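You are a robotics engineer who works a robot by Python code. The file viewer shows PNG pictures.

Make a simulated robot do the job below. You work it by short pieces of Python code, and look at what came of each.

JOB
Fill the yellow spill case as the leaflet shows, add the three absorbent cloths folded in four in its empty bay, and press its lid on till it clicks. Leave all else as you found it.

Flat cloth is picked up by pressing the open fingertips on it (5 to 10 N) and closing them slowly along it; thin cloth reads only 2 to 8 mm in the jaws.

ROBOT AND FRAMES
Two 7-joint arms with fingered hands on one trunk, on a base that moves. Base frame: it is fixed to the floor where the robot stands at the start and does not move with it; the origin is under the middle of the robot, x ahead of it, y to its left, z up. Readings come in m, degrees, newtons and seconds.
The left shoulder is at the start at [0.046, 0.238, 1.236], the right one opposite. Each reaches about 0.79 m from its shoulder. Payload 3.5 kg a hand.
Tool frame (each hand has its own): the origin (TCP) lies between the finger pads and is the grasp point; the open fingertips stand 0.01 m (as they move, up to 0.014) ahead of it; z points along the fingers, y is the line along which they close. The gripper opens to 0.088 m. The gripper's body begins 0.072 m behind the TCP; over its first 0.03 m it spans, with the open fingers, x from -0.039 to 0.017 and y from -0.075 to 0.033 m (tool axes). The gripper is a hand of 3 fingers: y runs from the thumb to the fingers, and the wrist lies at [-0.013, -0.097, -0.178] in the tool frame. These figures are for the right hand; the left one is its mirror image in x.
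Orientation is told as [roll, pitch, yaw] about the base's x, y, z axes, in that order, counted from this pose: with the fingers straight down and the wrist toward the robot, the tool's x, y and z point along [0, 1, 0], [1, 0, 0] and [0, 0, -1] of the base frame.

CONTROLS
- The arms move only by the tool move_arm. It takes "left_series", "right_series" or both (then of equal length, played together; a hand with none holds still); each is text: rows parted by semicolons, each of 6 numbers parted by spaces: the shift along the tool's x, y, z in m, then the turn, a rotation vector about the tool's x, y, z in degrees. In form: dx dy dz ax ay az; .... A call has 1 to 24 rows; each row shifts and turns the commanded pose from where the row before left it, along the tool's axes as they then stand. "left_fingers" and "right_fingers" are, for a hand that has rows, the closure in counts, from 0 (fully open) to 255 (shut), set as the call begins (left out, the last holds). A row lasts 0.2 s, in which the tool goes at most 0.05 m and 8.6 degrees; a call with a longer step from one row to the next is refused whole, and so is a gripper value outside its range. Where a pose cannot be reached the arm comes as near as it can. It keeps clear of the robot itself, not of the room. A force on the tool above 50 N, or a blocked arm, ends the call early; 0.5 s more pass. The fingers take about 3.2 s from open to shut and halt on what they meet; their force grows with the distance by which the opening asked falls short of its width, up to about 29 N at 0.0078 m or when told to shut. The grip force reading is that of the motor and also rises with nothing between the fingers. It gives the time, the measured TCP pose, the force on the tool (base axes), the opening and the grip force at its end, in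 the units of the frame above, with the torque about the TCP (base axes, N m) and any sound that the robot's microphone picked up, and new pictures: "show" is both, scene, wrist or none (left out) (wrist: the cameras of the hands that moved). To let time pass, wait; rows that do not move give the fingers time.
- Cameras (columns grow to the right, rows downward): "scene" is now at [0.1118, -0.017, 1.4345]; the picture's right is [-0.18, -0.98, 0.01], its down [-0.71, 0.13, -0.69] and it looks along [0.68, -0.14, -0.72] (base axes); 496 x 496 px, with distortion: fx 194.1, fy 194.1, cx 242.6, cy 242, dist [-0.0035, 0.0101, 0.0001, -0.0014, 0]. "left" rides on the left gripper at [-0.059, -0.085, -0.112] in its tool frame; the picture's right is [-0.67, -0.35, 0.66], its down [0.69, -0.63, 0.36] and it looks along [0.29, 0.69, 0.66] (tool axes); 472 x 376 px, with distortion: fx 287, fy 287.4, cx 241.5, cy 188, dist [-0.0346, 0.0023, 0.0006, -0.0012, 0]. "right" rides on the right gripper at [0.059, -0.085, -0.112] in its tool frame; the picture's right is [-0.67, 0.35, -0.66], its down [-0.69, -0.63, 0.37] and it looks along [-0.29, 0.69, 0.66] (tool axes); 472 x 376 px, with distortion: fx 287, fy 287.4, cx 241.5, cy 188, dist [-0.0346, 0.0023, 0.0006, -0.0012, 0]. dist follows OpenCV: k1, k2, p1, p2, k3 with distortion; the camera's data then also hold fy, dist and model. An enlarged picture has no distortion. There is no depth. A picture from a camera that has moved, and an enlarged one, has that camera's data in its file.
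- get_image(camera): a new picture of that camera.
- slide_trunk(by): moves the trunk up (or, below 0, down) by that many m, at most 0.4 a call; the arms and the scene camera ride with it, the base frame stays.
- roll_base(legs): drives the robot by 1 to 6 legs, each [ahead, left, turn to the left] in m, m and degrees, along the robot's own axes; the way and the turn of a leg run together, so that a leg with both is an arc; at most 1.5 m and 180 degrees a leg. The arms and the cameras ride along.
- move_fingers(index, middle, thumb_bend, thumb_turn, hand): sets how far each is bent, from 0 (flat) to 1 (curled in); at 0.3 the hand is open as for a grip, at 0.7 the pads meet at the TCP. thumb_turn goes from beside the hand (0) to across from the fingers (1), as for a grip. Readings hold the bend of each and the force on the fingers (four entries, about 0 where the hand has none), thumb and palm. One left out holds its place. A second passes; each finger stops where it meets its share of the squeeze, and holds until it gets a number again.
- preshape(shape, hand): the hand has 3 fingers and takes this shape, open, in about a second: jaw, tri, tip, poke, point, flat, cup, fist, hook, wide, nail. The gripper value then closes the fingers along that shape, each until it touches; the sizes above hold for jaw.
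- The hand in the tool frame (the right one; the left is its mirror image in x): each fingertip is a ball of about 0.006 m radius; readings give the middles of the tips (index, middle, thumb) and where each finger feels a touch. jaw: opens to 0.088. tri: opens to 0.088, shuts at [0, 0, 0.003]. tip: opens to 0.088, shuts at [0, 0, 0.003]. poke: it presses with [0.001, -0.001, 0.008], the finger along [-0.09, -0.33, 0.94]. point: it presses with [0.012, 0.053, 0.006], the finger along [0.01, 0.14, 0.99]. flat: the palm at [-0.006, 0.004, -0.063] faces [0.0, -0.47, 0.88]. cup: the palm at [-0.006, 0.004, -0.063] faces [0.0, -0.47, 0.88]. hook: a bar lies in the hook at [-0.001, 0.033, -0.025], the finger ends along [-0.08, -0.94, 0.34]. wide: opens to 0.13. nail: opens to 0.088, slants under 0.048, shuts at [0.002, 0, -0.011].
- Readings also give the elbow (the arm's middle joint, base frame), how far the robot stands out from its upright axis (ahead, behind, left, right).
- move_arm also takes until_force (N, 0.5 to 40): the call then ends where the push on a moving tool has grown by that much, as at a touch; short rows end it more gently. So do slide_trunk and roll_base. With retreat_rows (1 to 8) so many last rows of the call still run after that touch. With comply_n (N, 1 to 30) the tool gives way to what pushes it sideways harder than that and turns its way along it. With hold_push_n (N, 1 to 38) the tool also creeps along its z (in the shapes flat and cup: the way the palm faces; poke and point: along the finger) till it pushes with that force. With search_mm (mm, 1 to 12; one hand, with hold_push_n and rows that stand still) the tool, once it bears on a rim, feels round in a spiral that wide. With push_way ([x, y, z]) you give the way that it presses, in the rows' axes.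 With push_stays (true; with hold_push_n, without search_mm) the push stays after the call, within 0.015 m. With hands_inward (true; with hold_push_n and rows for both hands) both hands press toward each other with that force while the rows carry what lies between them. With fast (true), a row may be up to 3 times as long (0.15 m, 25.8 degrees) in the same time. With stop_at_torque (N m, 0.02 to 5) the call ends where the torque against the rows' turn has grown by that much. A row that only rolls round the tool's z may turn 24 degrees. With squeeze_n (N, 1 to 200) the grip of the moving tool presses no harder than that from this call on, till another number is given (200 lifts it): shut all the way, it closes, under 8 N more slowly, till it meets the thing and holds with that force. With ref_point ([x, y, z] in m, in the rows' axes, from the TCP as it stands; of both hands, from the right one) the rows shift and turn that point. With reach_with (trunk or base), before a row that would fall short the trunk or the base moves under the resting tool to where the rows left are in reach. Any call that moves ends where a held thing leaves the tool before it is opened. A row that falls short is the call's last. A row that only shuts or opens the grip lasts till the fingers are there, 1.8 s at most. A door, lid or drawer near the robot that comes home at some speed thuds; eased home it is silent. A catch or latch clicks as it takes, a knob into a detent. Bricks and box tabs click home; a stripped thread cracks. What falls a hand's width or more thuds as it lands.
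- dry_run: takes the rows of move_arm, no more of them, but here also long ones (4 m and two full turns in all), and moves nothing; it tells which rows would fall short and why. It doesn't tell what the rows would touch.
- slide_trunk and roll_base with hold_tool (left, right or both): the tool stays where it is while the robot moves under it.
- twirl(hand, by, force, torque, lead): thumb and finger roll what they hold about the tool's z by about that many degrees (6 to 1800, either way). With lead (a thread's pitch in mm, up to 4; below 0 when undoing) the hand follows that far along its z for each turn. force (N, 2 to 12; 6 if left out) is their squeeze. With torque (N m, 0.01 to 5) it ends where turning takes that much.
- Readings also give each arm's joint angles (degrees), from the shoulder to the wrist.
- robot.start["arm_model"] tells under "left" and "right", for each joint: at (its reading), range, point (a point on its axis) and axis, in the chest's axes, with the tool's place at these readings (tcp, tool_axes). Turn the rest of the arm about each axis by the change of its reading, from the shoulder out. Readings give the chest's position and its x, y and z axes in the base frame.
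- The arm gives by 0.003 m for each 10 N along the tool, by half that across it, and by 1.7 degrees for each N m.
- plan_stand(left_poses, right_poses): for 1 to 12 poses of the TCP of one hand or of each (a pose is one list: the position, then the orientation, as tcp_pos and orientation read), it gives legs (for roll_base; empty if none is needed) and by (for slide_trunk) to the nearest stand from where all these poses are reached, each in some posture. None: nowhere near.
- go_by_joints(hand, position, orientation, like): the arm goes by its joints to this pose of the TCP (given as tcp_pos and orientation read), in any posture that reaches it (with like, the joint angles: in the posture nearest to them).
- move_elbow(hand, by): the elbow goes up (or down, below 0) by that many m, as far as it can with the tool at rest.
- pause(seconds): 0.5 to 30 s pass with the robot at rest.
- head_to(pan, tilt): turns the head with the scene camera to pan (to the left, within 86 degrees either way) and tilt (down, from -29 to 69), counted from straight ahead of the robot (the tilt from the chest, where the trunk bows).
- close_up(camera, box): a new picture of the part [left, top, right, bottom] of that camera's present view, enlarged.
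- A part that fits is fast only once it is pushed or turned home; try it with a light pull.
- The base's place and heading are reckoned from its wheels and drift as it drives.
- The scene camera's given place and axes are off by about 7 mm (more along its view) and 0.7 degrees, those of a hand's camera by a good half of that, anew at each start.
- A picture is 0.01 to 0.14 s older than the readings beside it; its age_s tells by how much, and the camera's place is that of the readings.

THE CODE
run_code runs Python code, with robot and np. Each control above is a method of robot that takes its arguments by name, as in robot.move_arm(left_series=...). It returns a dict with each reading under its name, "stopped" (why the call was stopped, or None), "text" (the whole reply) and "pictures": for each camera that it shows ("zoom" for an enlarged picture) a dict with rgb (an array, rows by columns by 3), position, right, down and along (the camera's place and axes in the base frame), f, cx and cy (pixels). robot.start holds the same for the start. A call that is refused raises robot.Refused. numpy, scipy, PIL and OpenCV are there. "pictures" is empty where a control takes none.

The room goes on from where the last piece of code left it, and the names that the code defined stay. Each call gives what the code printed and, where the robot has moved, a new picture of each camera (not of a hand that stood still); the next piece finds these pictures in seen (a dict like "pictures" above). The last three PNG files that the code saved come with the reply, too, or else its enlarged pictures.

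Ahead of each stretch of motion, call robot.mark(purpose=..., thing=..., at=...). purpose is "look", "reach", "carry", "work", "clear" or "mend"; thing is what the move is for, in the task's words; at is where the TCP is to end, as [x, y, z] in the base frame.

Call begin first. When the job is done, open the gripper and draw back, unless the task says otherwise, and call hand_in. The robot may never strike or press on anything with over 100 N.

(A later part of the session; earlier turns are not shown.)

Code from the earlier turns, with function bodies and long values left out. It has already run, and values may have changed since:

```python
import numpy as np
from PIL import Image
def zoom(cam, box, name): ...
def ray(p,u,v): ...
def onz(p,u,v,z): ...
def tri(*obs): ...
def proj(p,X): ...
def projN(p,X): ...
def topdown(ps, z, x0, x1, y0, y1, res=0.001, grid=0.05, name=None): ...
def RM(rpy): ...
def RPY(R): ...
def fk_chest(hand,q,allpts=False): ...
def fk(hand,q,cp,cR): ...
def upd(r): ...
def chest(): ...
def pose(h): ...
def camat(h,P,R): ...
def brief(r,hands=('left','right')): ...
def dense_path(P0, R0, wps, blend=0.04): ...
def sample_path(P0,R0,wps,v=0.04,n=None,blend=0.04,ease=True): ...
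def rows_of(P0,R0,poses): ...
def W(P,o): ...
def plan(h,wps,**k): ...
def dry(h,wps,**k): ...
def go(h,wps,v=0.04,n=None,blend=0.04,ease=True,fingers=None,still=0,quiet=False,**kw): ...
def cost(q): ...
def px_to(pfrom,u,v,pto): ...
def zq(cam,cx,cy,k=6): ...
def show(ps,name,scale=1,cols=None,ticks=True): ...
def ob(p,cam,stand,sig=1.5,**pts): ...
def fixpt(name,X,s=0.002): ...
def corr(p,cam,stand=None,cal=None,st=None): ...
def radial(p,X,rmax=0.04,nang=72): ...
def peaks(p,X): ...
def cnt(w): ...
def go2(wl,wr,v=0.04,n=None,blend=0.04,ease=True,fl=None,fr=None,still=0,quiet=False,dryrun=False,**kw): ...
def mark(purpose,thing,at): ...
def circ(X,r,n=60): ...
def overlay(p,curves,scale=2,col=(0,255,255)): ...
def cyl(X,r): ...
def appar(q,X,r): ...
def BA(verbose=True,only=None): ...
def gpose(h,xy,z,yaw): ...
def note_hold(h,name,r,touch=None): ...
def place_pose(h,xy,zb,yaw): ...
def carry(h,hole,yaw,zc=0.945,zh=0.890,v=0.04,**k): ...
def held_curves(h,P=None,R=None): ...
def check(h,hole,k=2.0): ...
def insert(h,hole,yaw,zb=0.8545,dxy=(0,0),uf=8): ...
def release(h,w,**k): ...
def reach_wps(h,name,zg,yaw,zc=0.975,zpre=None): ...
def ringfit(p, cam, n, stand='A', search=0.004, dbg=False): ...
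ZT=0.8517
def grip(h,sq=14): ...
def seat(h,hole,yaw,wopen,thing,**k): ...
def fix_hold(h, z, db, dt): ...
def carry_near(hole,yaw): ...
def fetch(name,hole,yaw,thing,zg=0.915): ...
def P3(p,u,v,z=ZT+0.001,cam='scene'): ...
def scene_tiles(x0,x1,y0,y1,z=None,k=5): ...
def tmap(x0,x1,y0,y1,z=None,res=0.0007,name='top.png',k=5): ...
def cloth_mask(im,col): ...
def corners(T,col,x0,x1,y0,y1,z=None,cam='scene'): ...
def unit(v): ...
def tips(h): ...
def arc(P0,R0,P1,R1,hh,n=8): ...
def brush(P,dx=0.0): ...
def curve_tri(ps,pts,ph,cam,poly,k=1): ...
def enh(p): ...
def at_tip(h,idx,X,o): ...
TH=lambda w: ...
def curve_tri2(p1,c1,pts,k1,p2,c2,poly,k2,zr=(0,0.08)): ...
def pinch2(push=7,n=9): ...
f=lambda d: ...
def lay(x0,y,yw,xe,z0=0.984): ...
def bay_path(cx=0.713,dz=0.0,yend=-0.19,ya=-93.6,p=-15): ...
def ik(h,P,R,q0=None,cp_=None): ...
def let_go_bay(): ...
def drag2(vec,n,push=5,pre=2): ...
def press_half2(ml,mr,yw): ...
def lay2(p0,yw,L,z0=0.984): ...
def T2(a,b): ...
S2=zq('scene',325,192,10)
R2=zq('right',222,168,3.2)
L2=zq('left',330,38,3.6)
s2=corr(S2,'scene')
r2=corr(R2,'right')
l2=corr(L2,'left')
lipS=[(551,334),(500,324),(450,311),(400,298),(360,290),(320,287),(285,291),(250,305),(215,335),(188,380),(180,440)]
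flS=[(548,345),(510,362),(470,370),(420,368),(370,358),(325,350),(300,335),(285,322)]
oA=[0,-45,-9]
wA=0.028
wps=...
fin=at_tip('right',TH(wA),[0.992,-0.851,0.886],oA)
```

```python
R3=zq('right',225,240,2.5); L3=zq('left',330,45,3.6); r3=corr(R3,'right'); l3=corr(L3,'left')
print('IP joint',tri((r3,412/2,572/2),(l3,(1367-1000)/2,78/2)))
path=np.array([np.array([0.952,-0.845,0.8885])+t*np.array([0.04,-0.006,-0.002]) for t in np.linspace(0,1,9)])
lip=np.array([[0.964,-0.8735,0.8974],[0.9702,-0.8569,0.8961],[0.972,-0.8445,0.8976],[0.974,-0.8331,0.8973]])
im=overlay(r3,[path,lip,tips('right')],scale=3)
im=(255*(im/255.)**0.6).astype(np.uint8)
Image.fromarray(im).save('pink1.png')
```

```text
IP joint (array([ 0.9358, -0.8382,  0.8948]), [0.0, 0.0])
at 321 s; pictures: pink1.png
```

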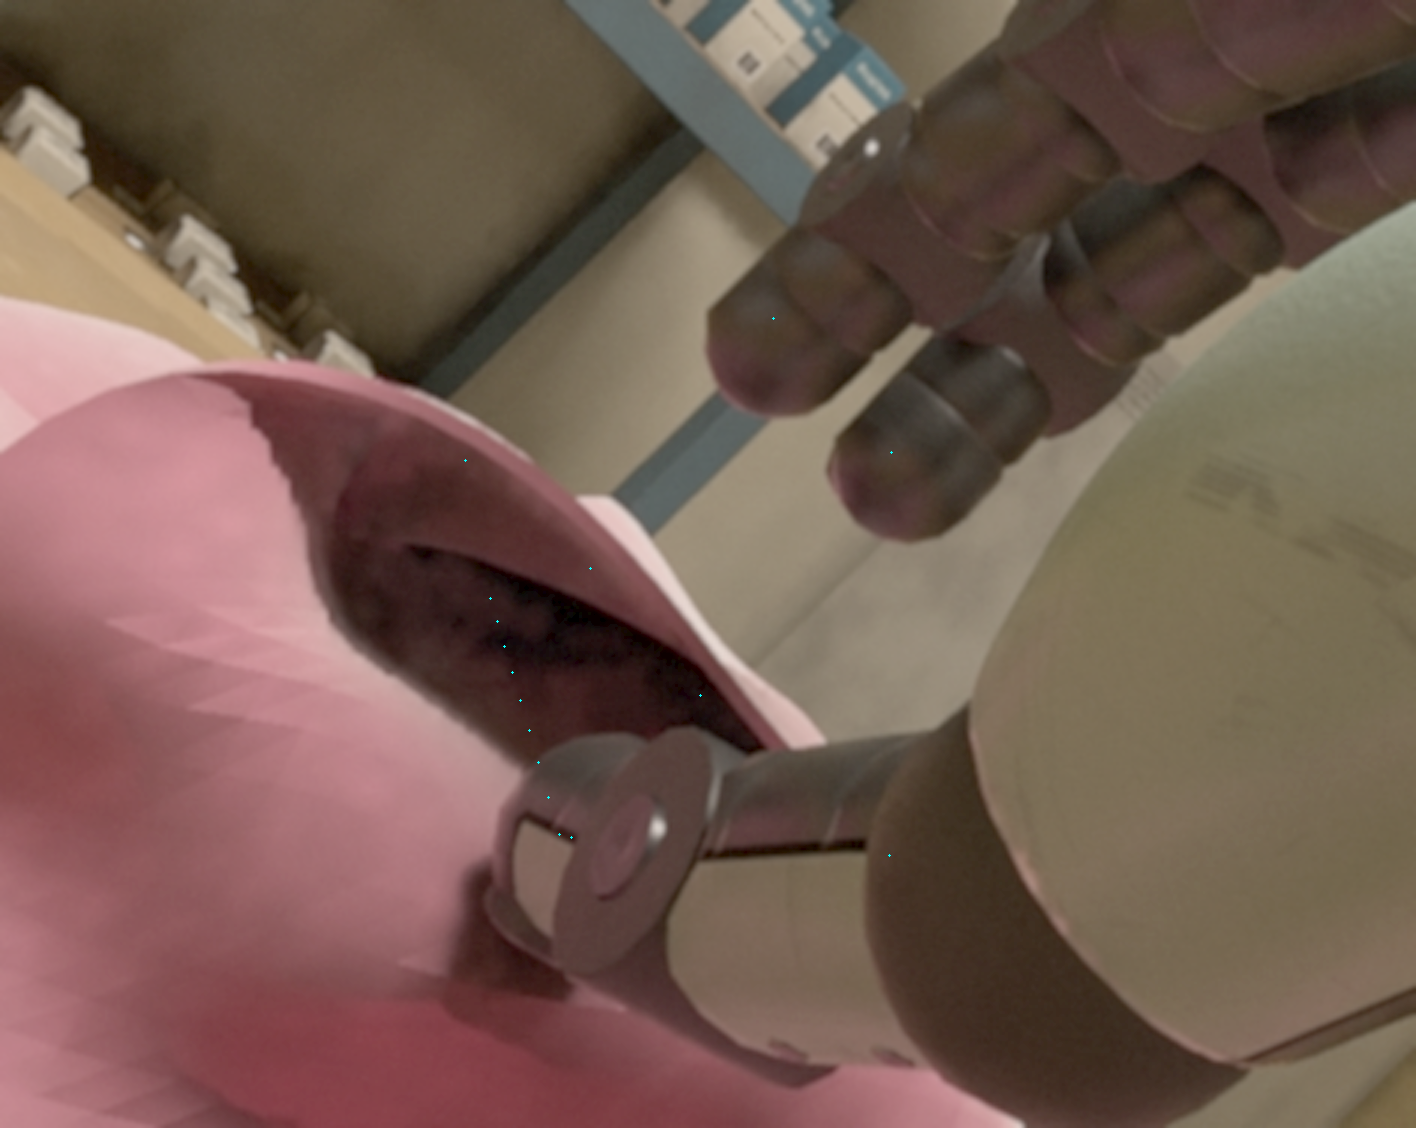

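```python
fin=at_tip('right',TH(wA),[0.991,-0.8505,0.8855],oA)
mid=at_tip('right',TH(wA),[0.970,-0.8472,0.8875],oA)
r=go('right',[mid,fin],n=5,blend=0.008,still=1)
print(tips('right'))
show([zq('right',225,240,2.5),zq('left',310,45,3.6)],'pink1.png',scale=2)
```

```text
t=323.3 stop=None
 right P=[1.0037, -0.8536, 0.9017] O=[-0.2, -45.1, -8.8] F=[-2.9, -0.8, -0.3] T=[-0.01, -0.28, 0.12] open=0.0265 grip=0.0 ff=[0.0, 0.0, 0.1, 0.1, 0.1, 0.0] q=[51.9, 24.5, -41.0, 35.9, -47.4, -32.5, 122.0]
 base=[0.237, -0.6147, 4.8] chest=[0.2279, -0.6166, 1.231]
 extra={"right joints allow a turn about the tool's z of": [30.0, -30.0]}
[[ 1.021  -0.8514  0.9141]
 [ 1.0185 -0.8652  0.9131]
 [ 0.9907 -0.8513  0.8848]]
at 323 s; pictures: scene, right, pink1.png
```

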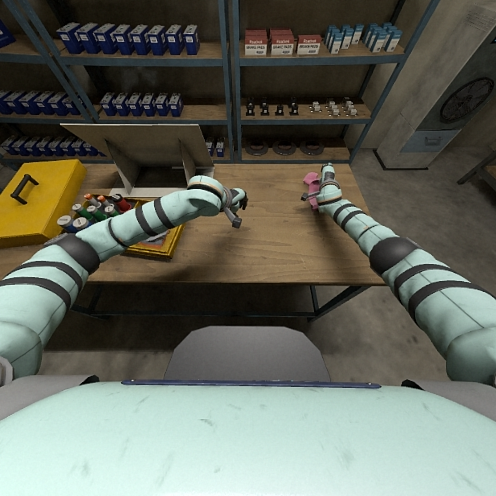

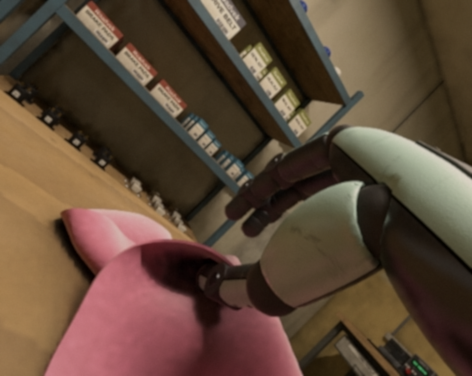

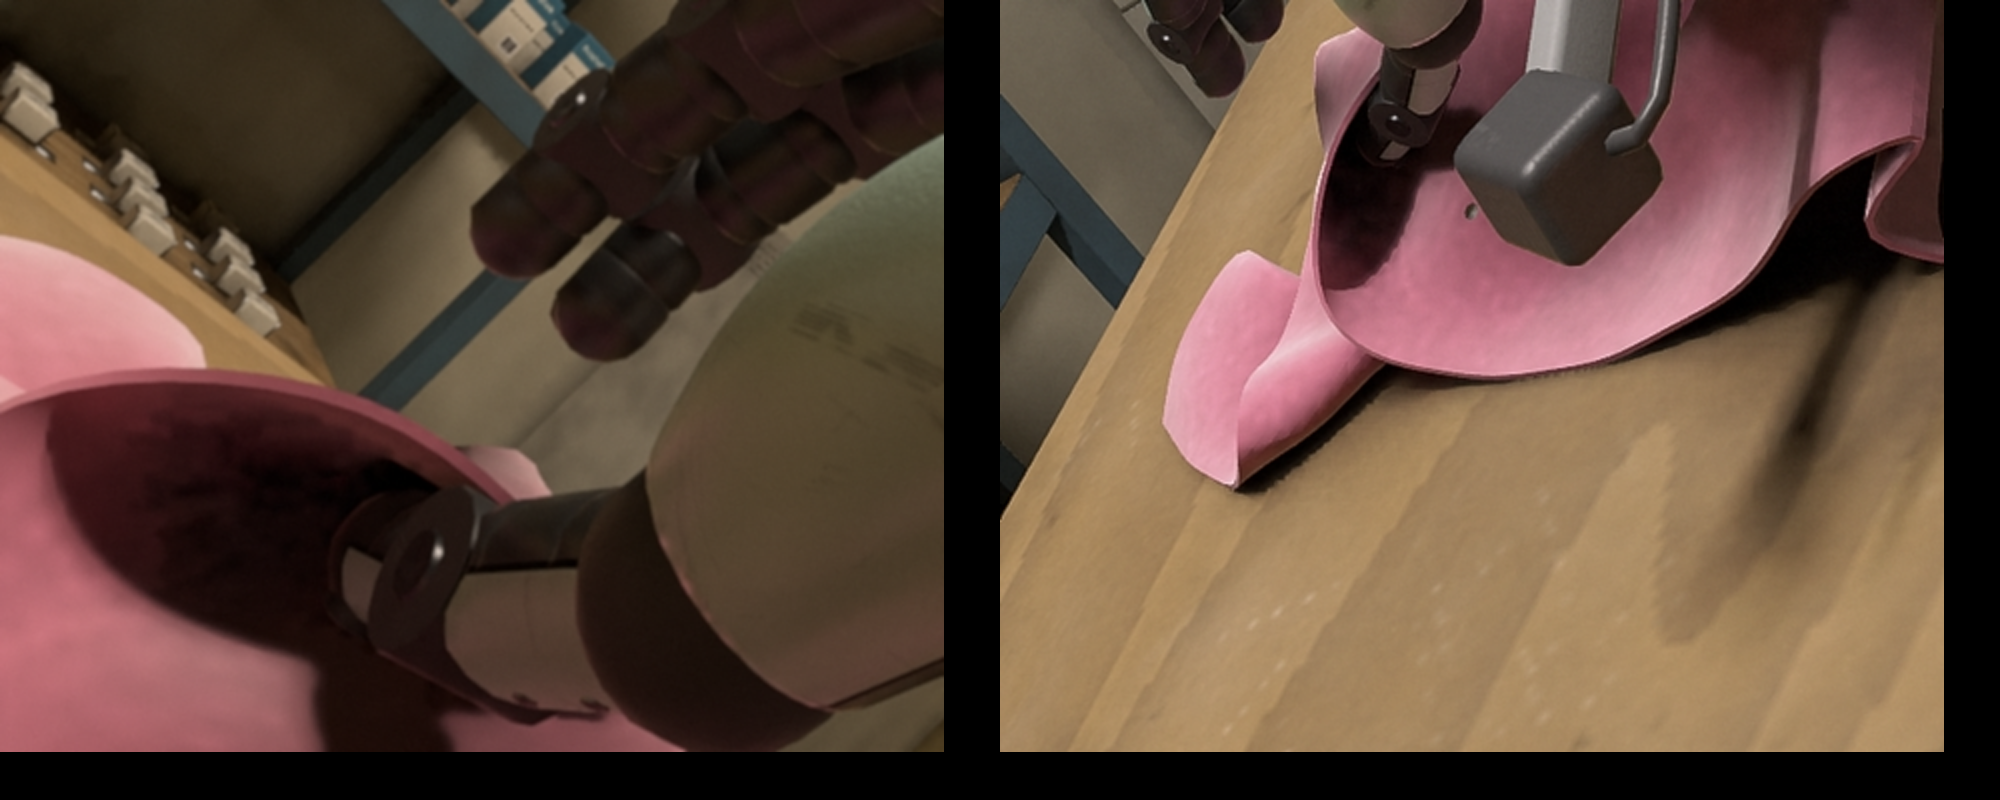

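```python
R3=zq('right',225,240,2.5); L3=zq('left',310,45,3.6)
lipR=[(510,503),(470,465),(430,433),(380,407),(320,388),(250,377),(170,374),(90,380),(30,398),(0,412)]
E=curve_tri2(L3,'left',[(385,55),(378,72),(362,92),(345,113),(330,145),(320,190),(316,240),(320,290),(340,330)],0.5,R3,'right',lipR,0.5,zr=(0.0,0.07))
L4=zq('left',290,20,7)
im=(255*(L4['rgb']/255.)**0.6).astype(np.uint8)
show([im,zq('scene',325,180,10)],'pink1.png',scale=2)
```

```text
[ 0.979  -0.8542  0.8985] 31.2
   [ 0.9764 -0.8484  0.8991] 12.6
   [ 0.98   -0.8455  0.8982] 0.2
   [ 0.9832 -0.8419  0.8976] 0.4
   [ 0.9847 -0.8357  0.8961] 0.2
   [ 0.9859 -0.8284  0.8922] 0.1
   [ 0.9871 -0.8212  0.8865] 0.5
   [ 0.9896 -0.8162  0.8784] 0.2
   [ 0.994  -0.8168  0.867 ] 41.5
at 323 s; pictures: pink1.png
```

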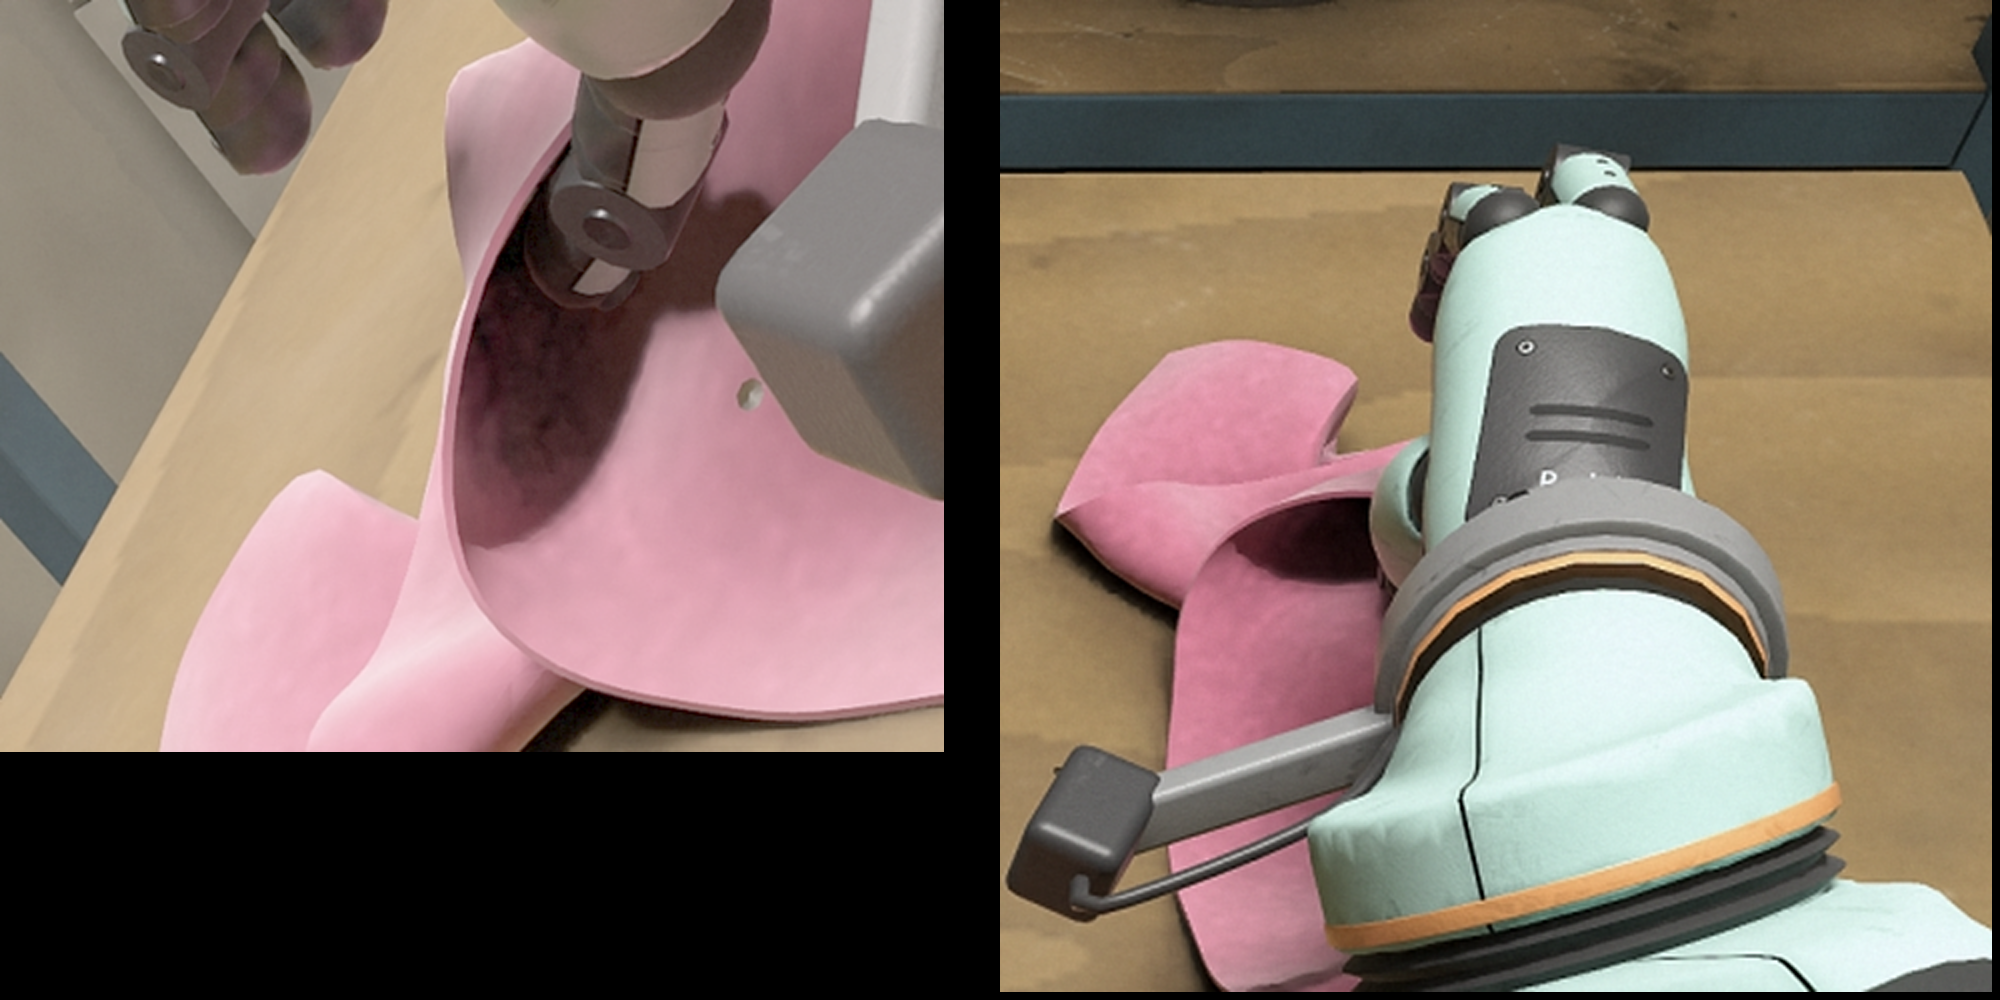

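```python
P,R=pose('right')
mark('work','pink cloth',P)
r=go('right',[(P+[0.002,0,-0.002],R)],n=4,ease=False,fingers=255,still=3,squeeze_n=200)
print(tips('right'))
show([zq('right',225,240,2.5),zq('left',300,30,4.5)],'pink1.png',scale=2)
```

```text
t=326.2 stop=None
 right P=[1.0052, -0.8532, 0.8998] O=[-0.1, -45.1, -8.8] F=[-3.0, -0.8, 0.3] T=[0.04, -0.21, 0.2] open=0.0 grip=29.3 ff=[0.1, 0.0, 0.0, 0.1, 0.0, 0.0] q=[52.7, 23.8, -41.5, 33.9, -49.3, -32.0, 124.2]
 base=[0.237, -0.6147, 4.8] chest=[0.228, -0.6165, 1.231]
 extra={'left_mean force': [-1.05, 0.6, 0.47], 'right_mean force': [-3.0, -0.91, 0.17], "right joints allow a turn about the tool's z of": [20.0, -30.0]}
[[ 1.0109 -0.8487  0.8991]
 [ 1.0092 -0.8641  0.8973]
 [ 1.0033 -0.8531  0.8918]]
at 326 s; pictures: scene, right, pink1.png
```

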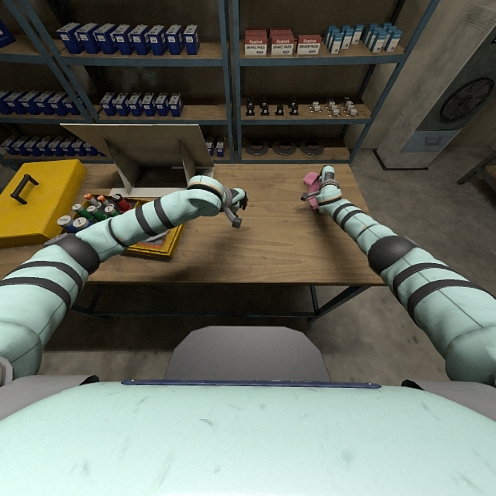

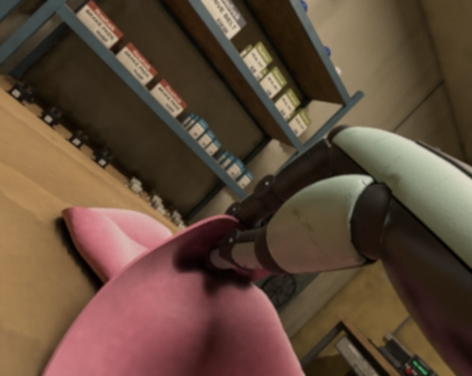

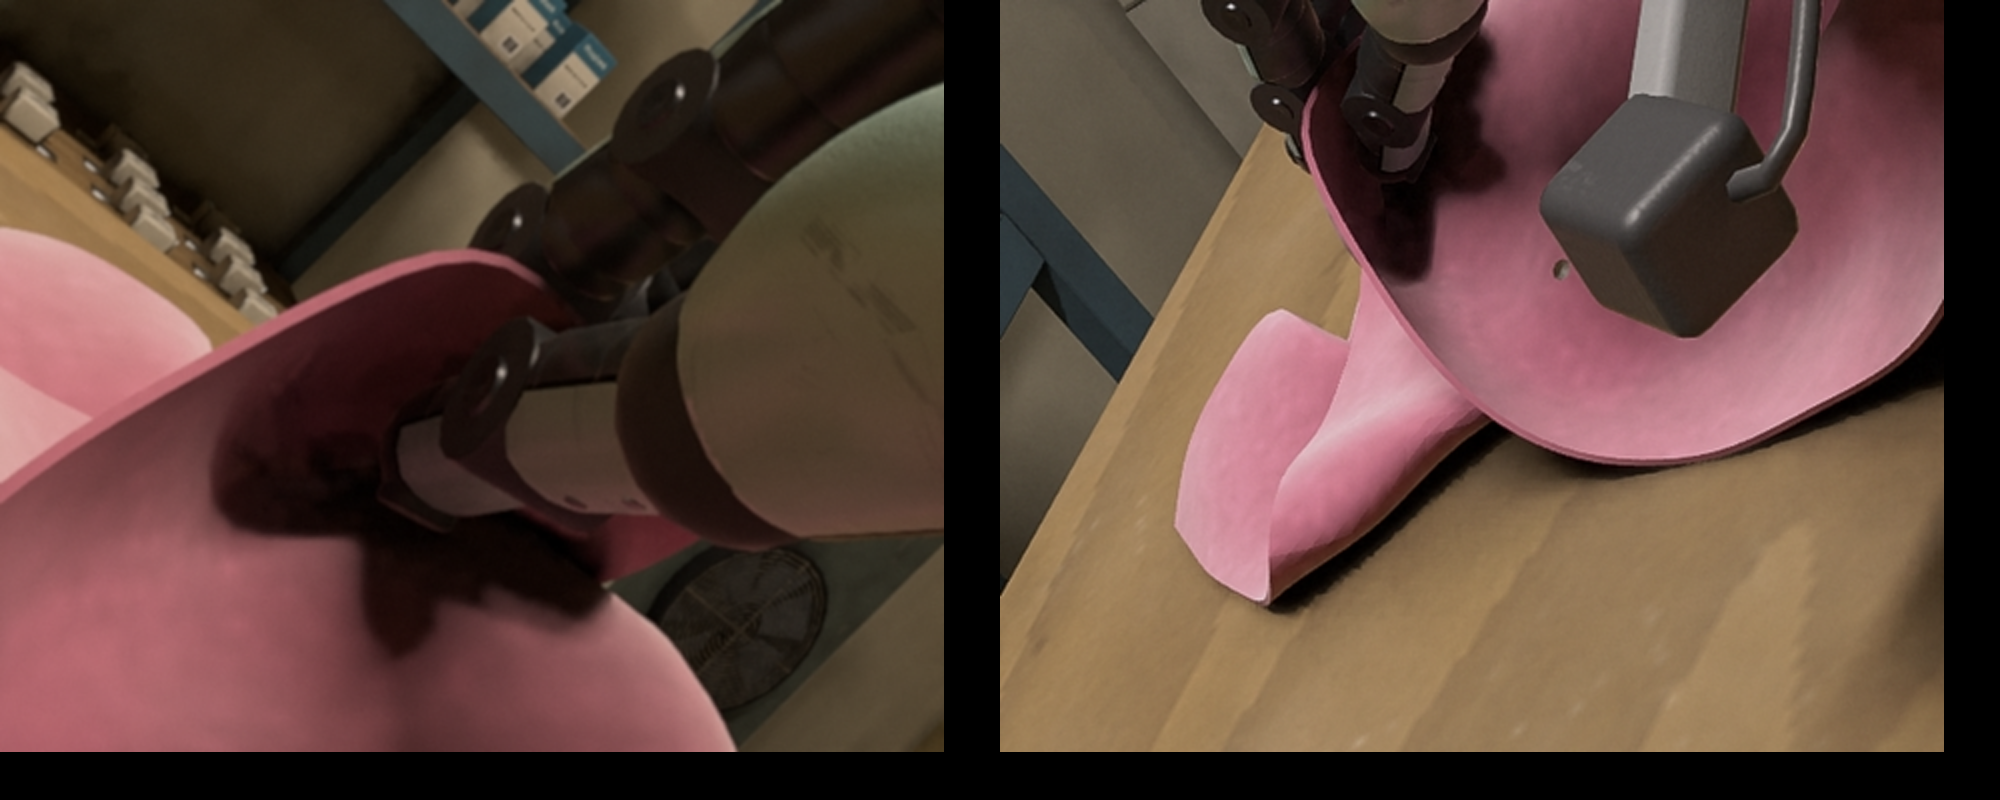

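```python
wps=[W([0.985,-0.845,0.97],[0,-45,-6]),W([0.92,-0.80,1.10],[0,-45,8]),W([0.83,-0.745,1.20],[0,-45,25])]
dry('right',wps)
mark('carry','pink cloth',wps[-1][0])
r=go('right',wps,v=0.035,blend=0.04,still=2)
S3=zq('scene',300,190,3.5); L3=zq('left',330,130,1.3)
show([S3,L3],'pink1.png',scale=2)
```

```text
12 rows every row is in reach
right fingertips at the last pose, as now bent (base frame): [[0.833, -0.737, 1.2], [0.841, -0.751, 1.198], [0.829, -0.746, 1.193]]
t=329.9 stop=None
 right P=[0.8317, -0.7452, 1.2007] O=[0.4, -45.0, 24.7] F=[-2.5, -1.1, 0.0] T=[-0.1, -0.33, -0.14] open=0.0 grip=29.0 ff=[0.0, 0.1, 0.0, 0.0, 0.0, 0.0] q=[56.1, 67.9, -40.1, 116.7, 36.9, -48.9, 74.6]
 base=[0.237, -0.6147, 4.8] chest=[0.2273, -0.617, 1.2317]
 extra={'left_mean force': [-1.12, 1.16, 0.35], 'right_mean force': [-2.27, -0.92, -0.33], "right joints allow a turn about the tool's z of": [130.0, -30.0]}
at 330 s; pictures: scene, right, pink1.png
```

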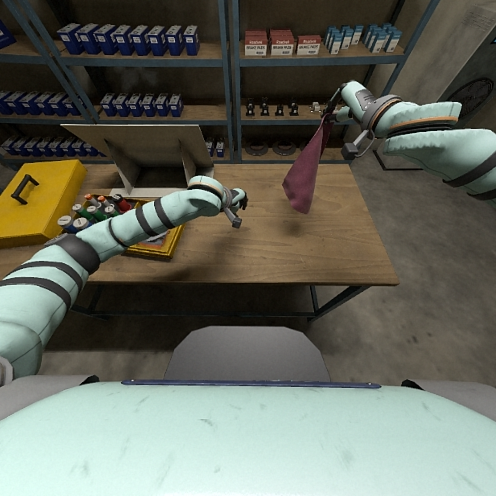

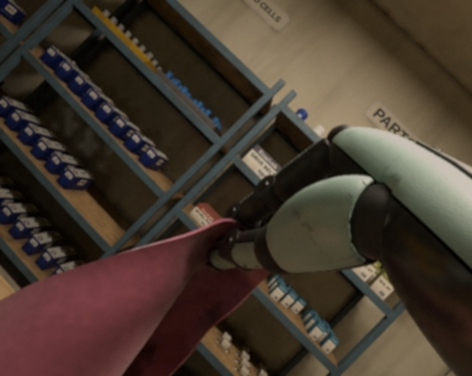

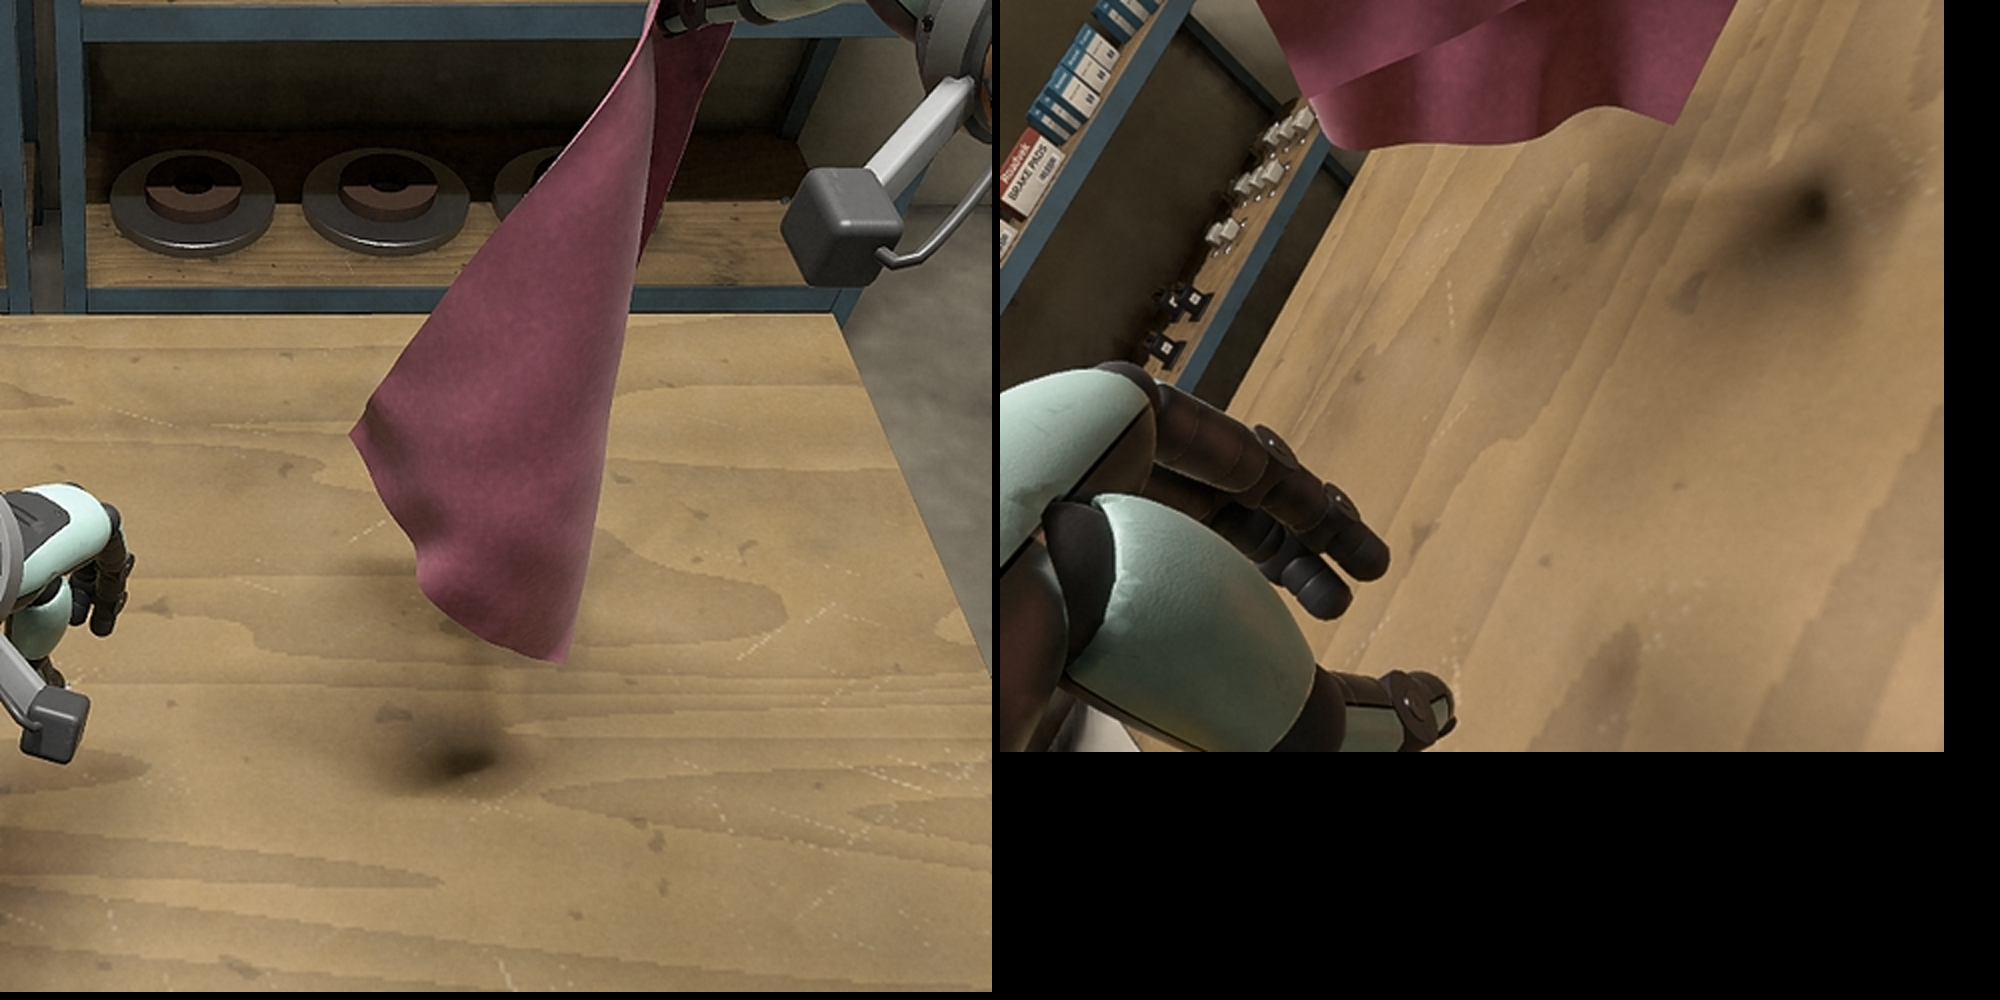

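```python
S3=zq('scene',300,185,7); L3=zq('left',345,45,2.4)
show([S3,L3],'pink1.png',scale=2)
im=robot.get_image(camera='left')['pictures']['left']; im2=robot.get_image(camera='right')['pictures']['right']
show([im,im2],'pink2.png',scale=2)
```

```text
at 333 s; pictures: pink1.png, pink2.png
```

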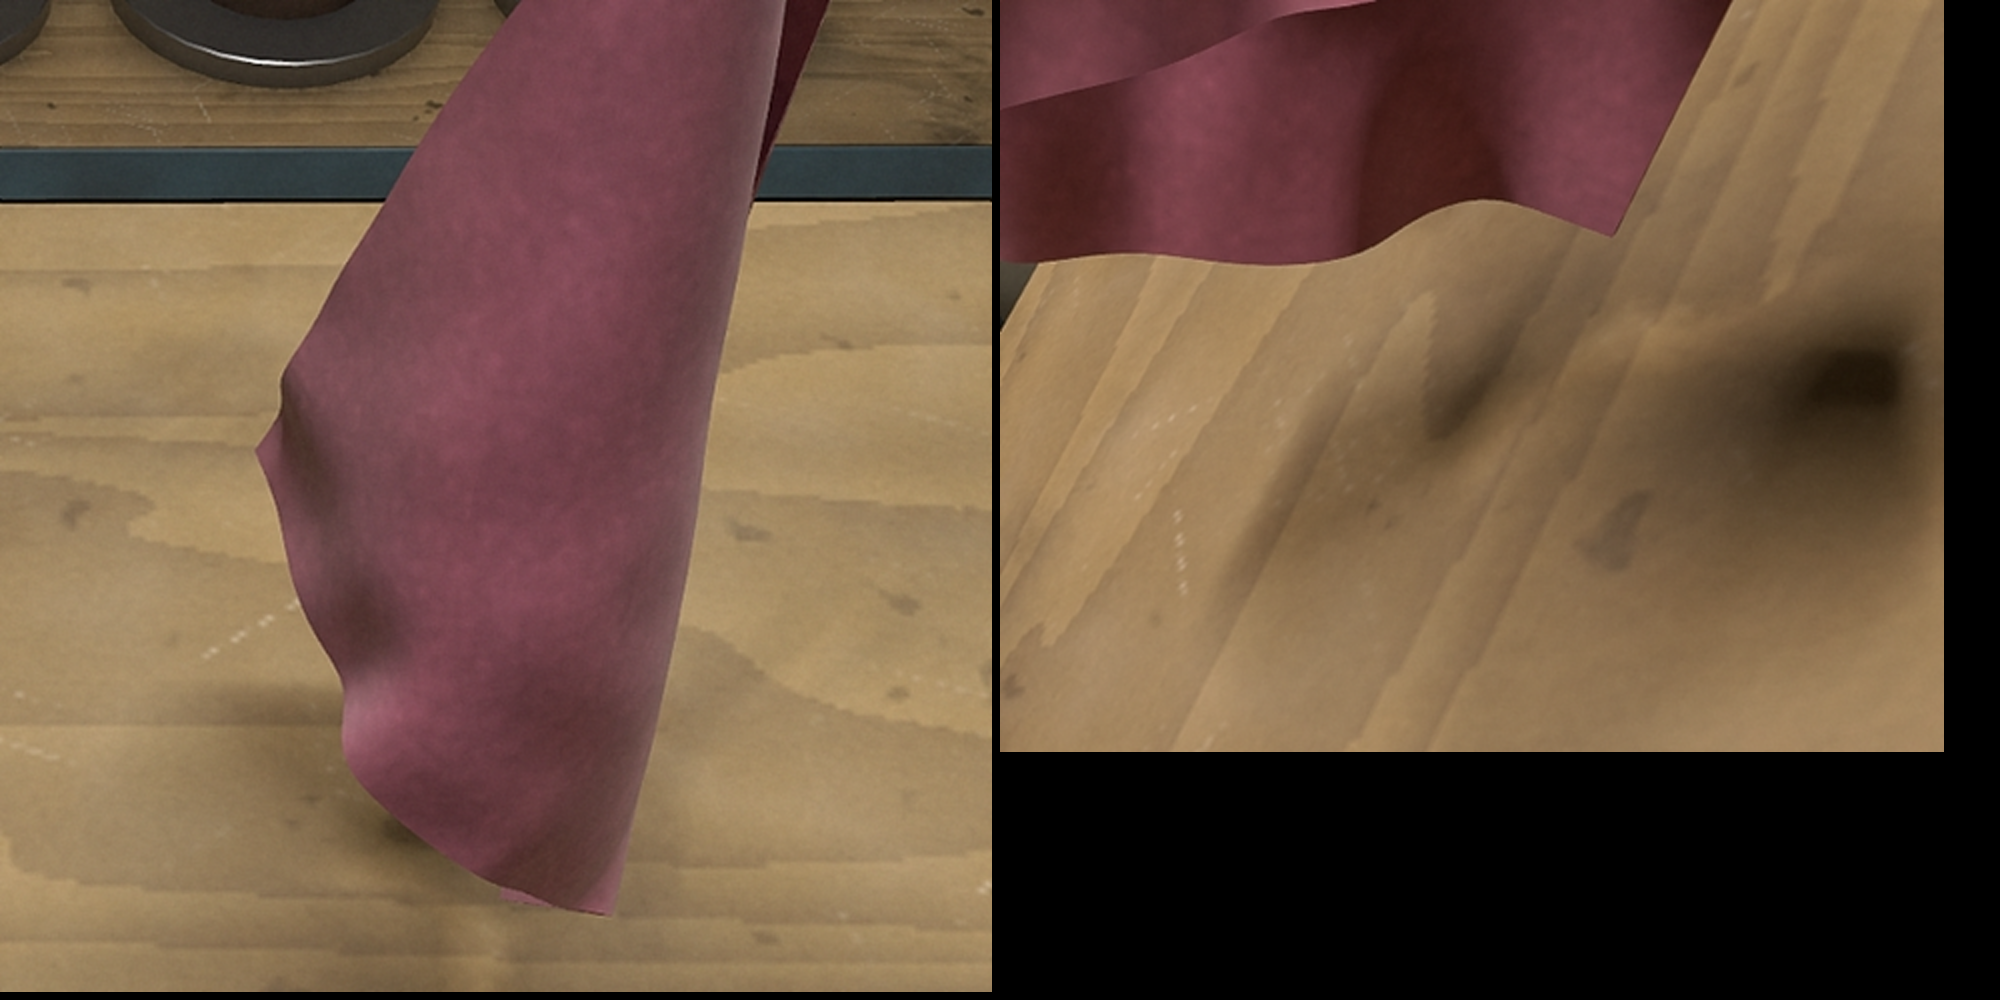

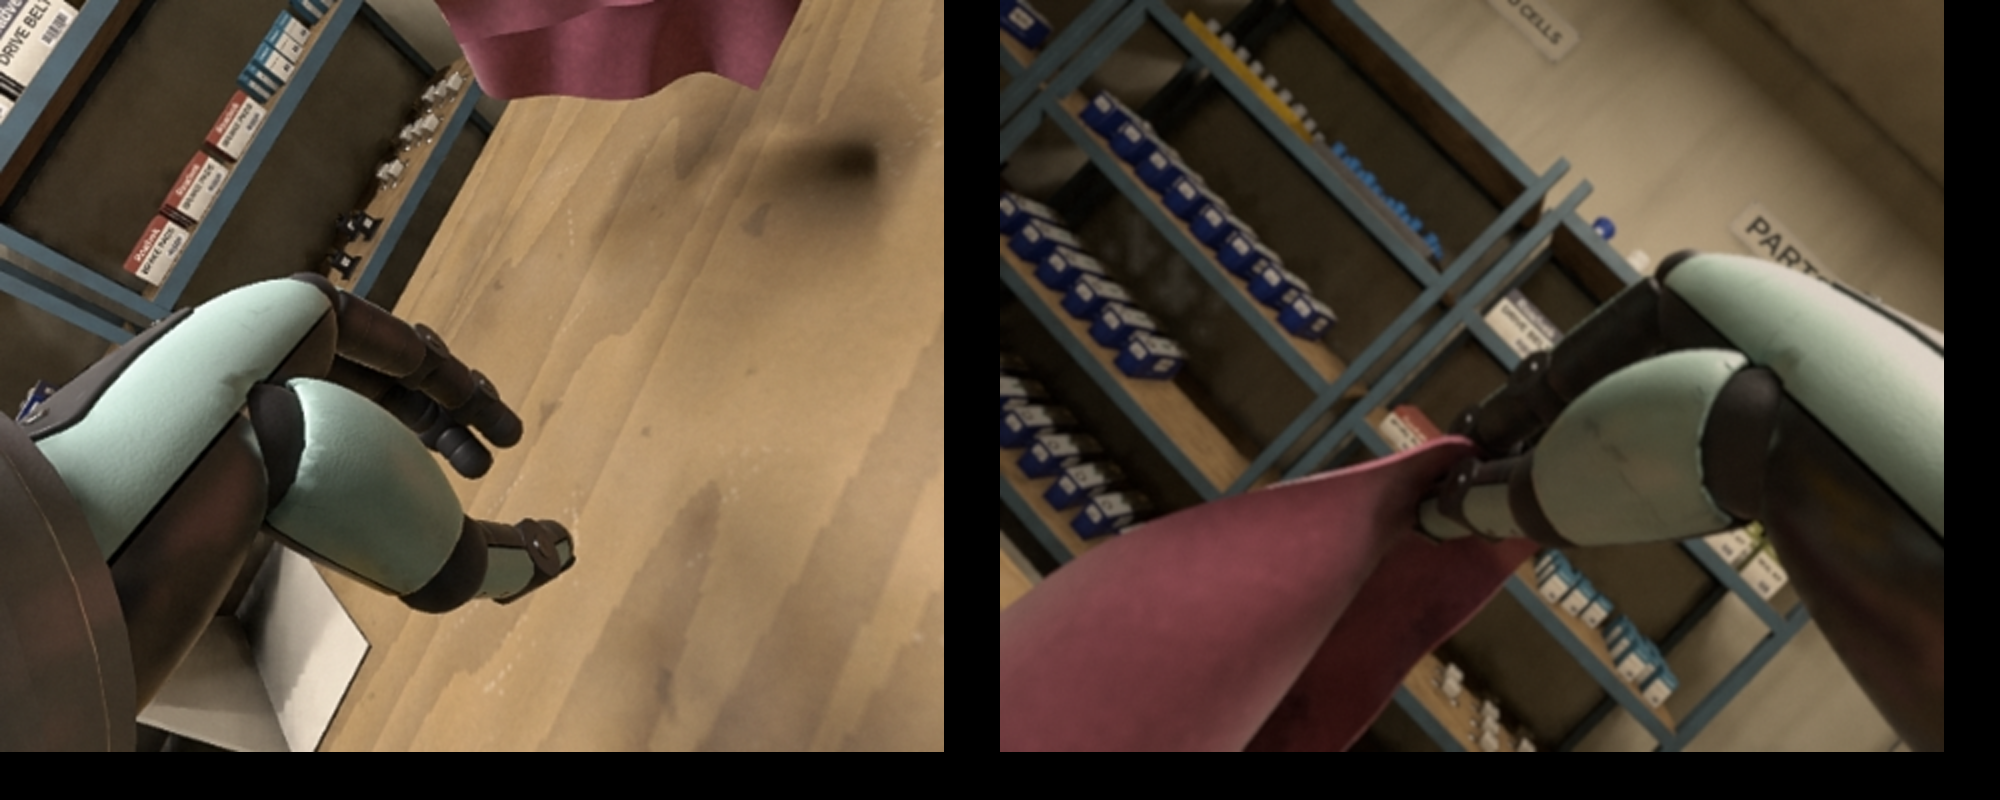

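```python
S3=zq('scene',295,182,10); L3=zq('left',255,30,5)
show([S3,(255*(L3['rgb']/255.)**0.7).astype(np.uint8)],'pink1.png',scale=2)
```

```text
at 333 s; pictures: pink1.png
```

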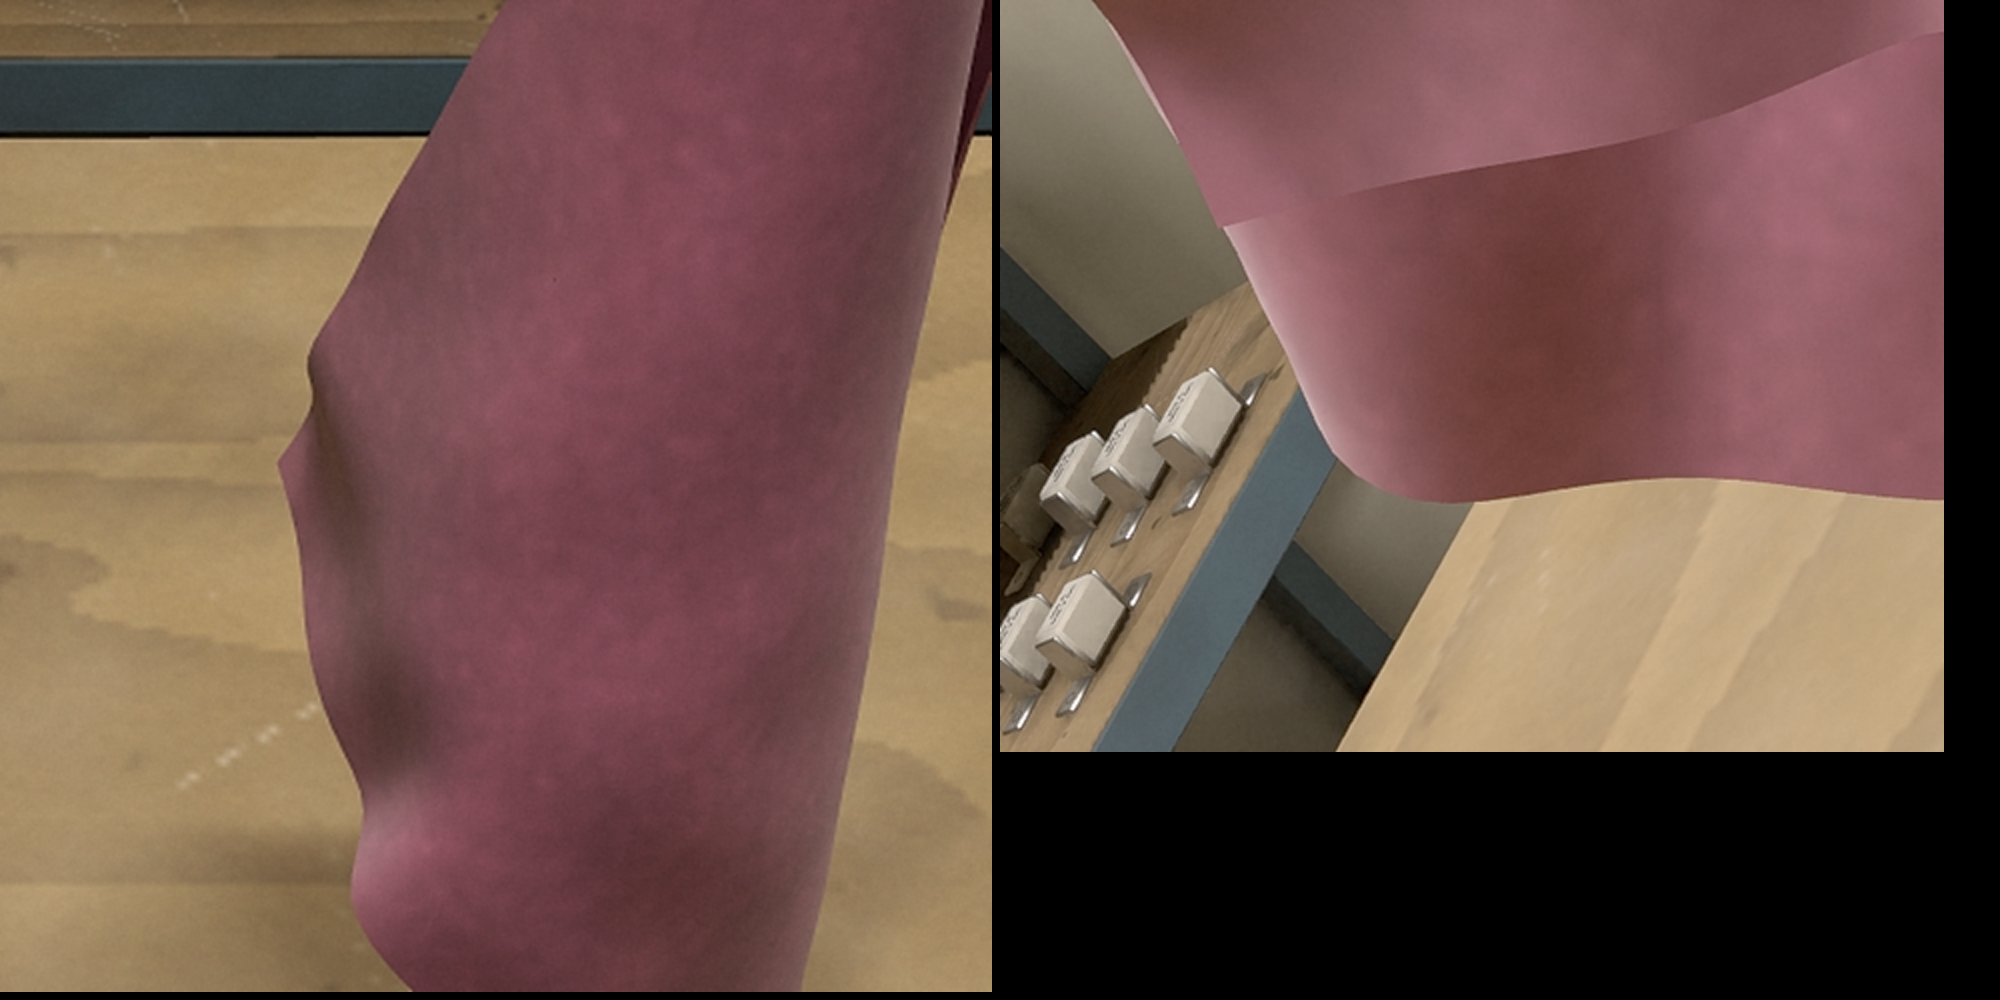

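```python
s3=corr(S3,'scene'); l3=corr(L3,'left')
B,res=tri((s3,279/2,463/2),(l3,221/2,228/2)); print('B',B,res, np.linalg.norm(B-pose('right')[0]))
print('edge BC')
EBC=curve_tri2(L3,'left',[(300,207),(400,183),(550,157),(700,122),(830,70),(940,33)],0.5,S3,'scene',[(279,463),(292,505),(301,560),(305,620),(318,690),(340,745),(362,795),(362,830),(352,890),(370,940),(410,990)],0.5,zr=(0.0,0.25))
print('edge BA')
EBA=curve_tri2(L3,'left',[(200,185),(178,140),(140,75),(95,3)],0.5,S3,'scene',[(279,463),(298,430),(312,400),(308,370),(315,345),(350,280),(400,185)],0.5,zr=(0.0,0.25))
L5=zq('left',345,45,2.4); S5=zq('scene',300,200,10); show([S5,L5],'pink1.png',scale=2)
```

```text
B [ 0.8393 -0.6829  1.0066] [0.0001, 0.0001] 0.20403521167768268
edge BC
   [ 0.8321 -0.6851  1.0041] 0.6
   [ 0.8223 -0.6868  1.0014] 0.4
   [ 0.8088 -0.6889  0.9972] 0.5
   [ 0.7973 -0.6919  0.9933] 0.7
   [ 0.7888 -0.696   0.9906] 0.3
   [ 0.7806 -0.6978  0.9888] 0.4
edge BA
   [ 0.8377 -0.6832  1.0101] 0.2
   [ 0.8361 -0.6836  1.0137] 0.2
   [ 0.8354 -0.6845  1.0188] 0.1
   [ 0.8327 -0.6843  1.0248] 1.3
at 333 s; pictures: pink1.png
```

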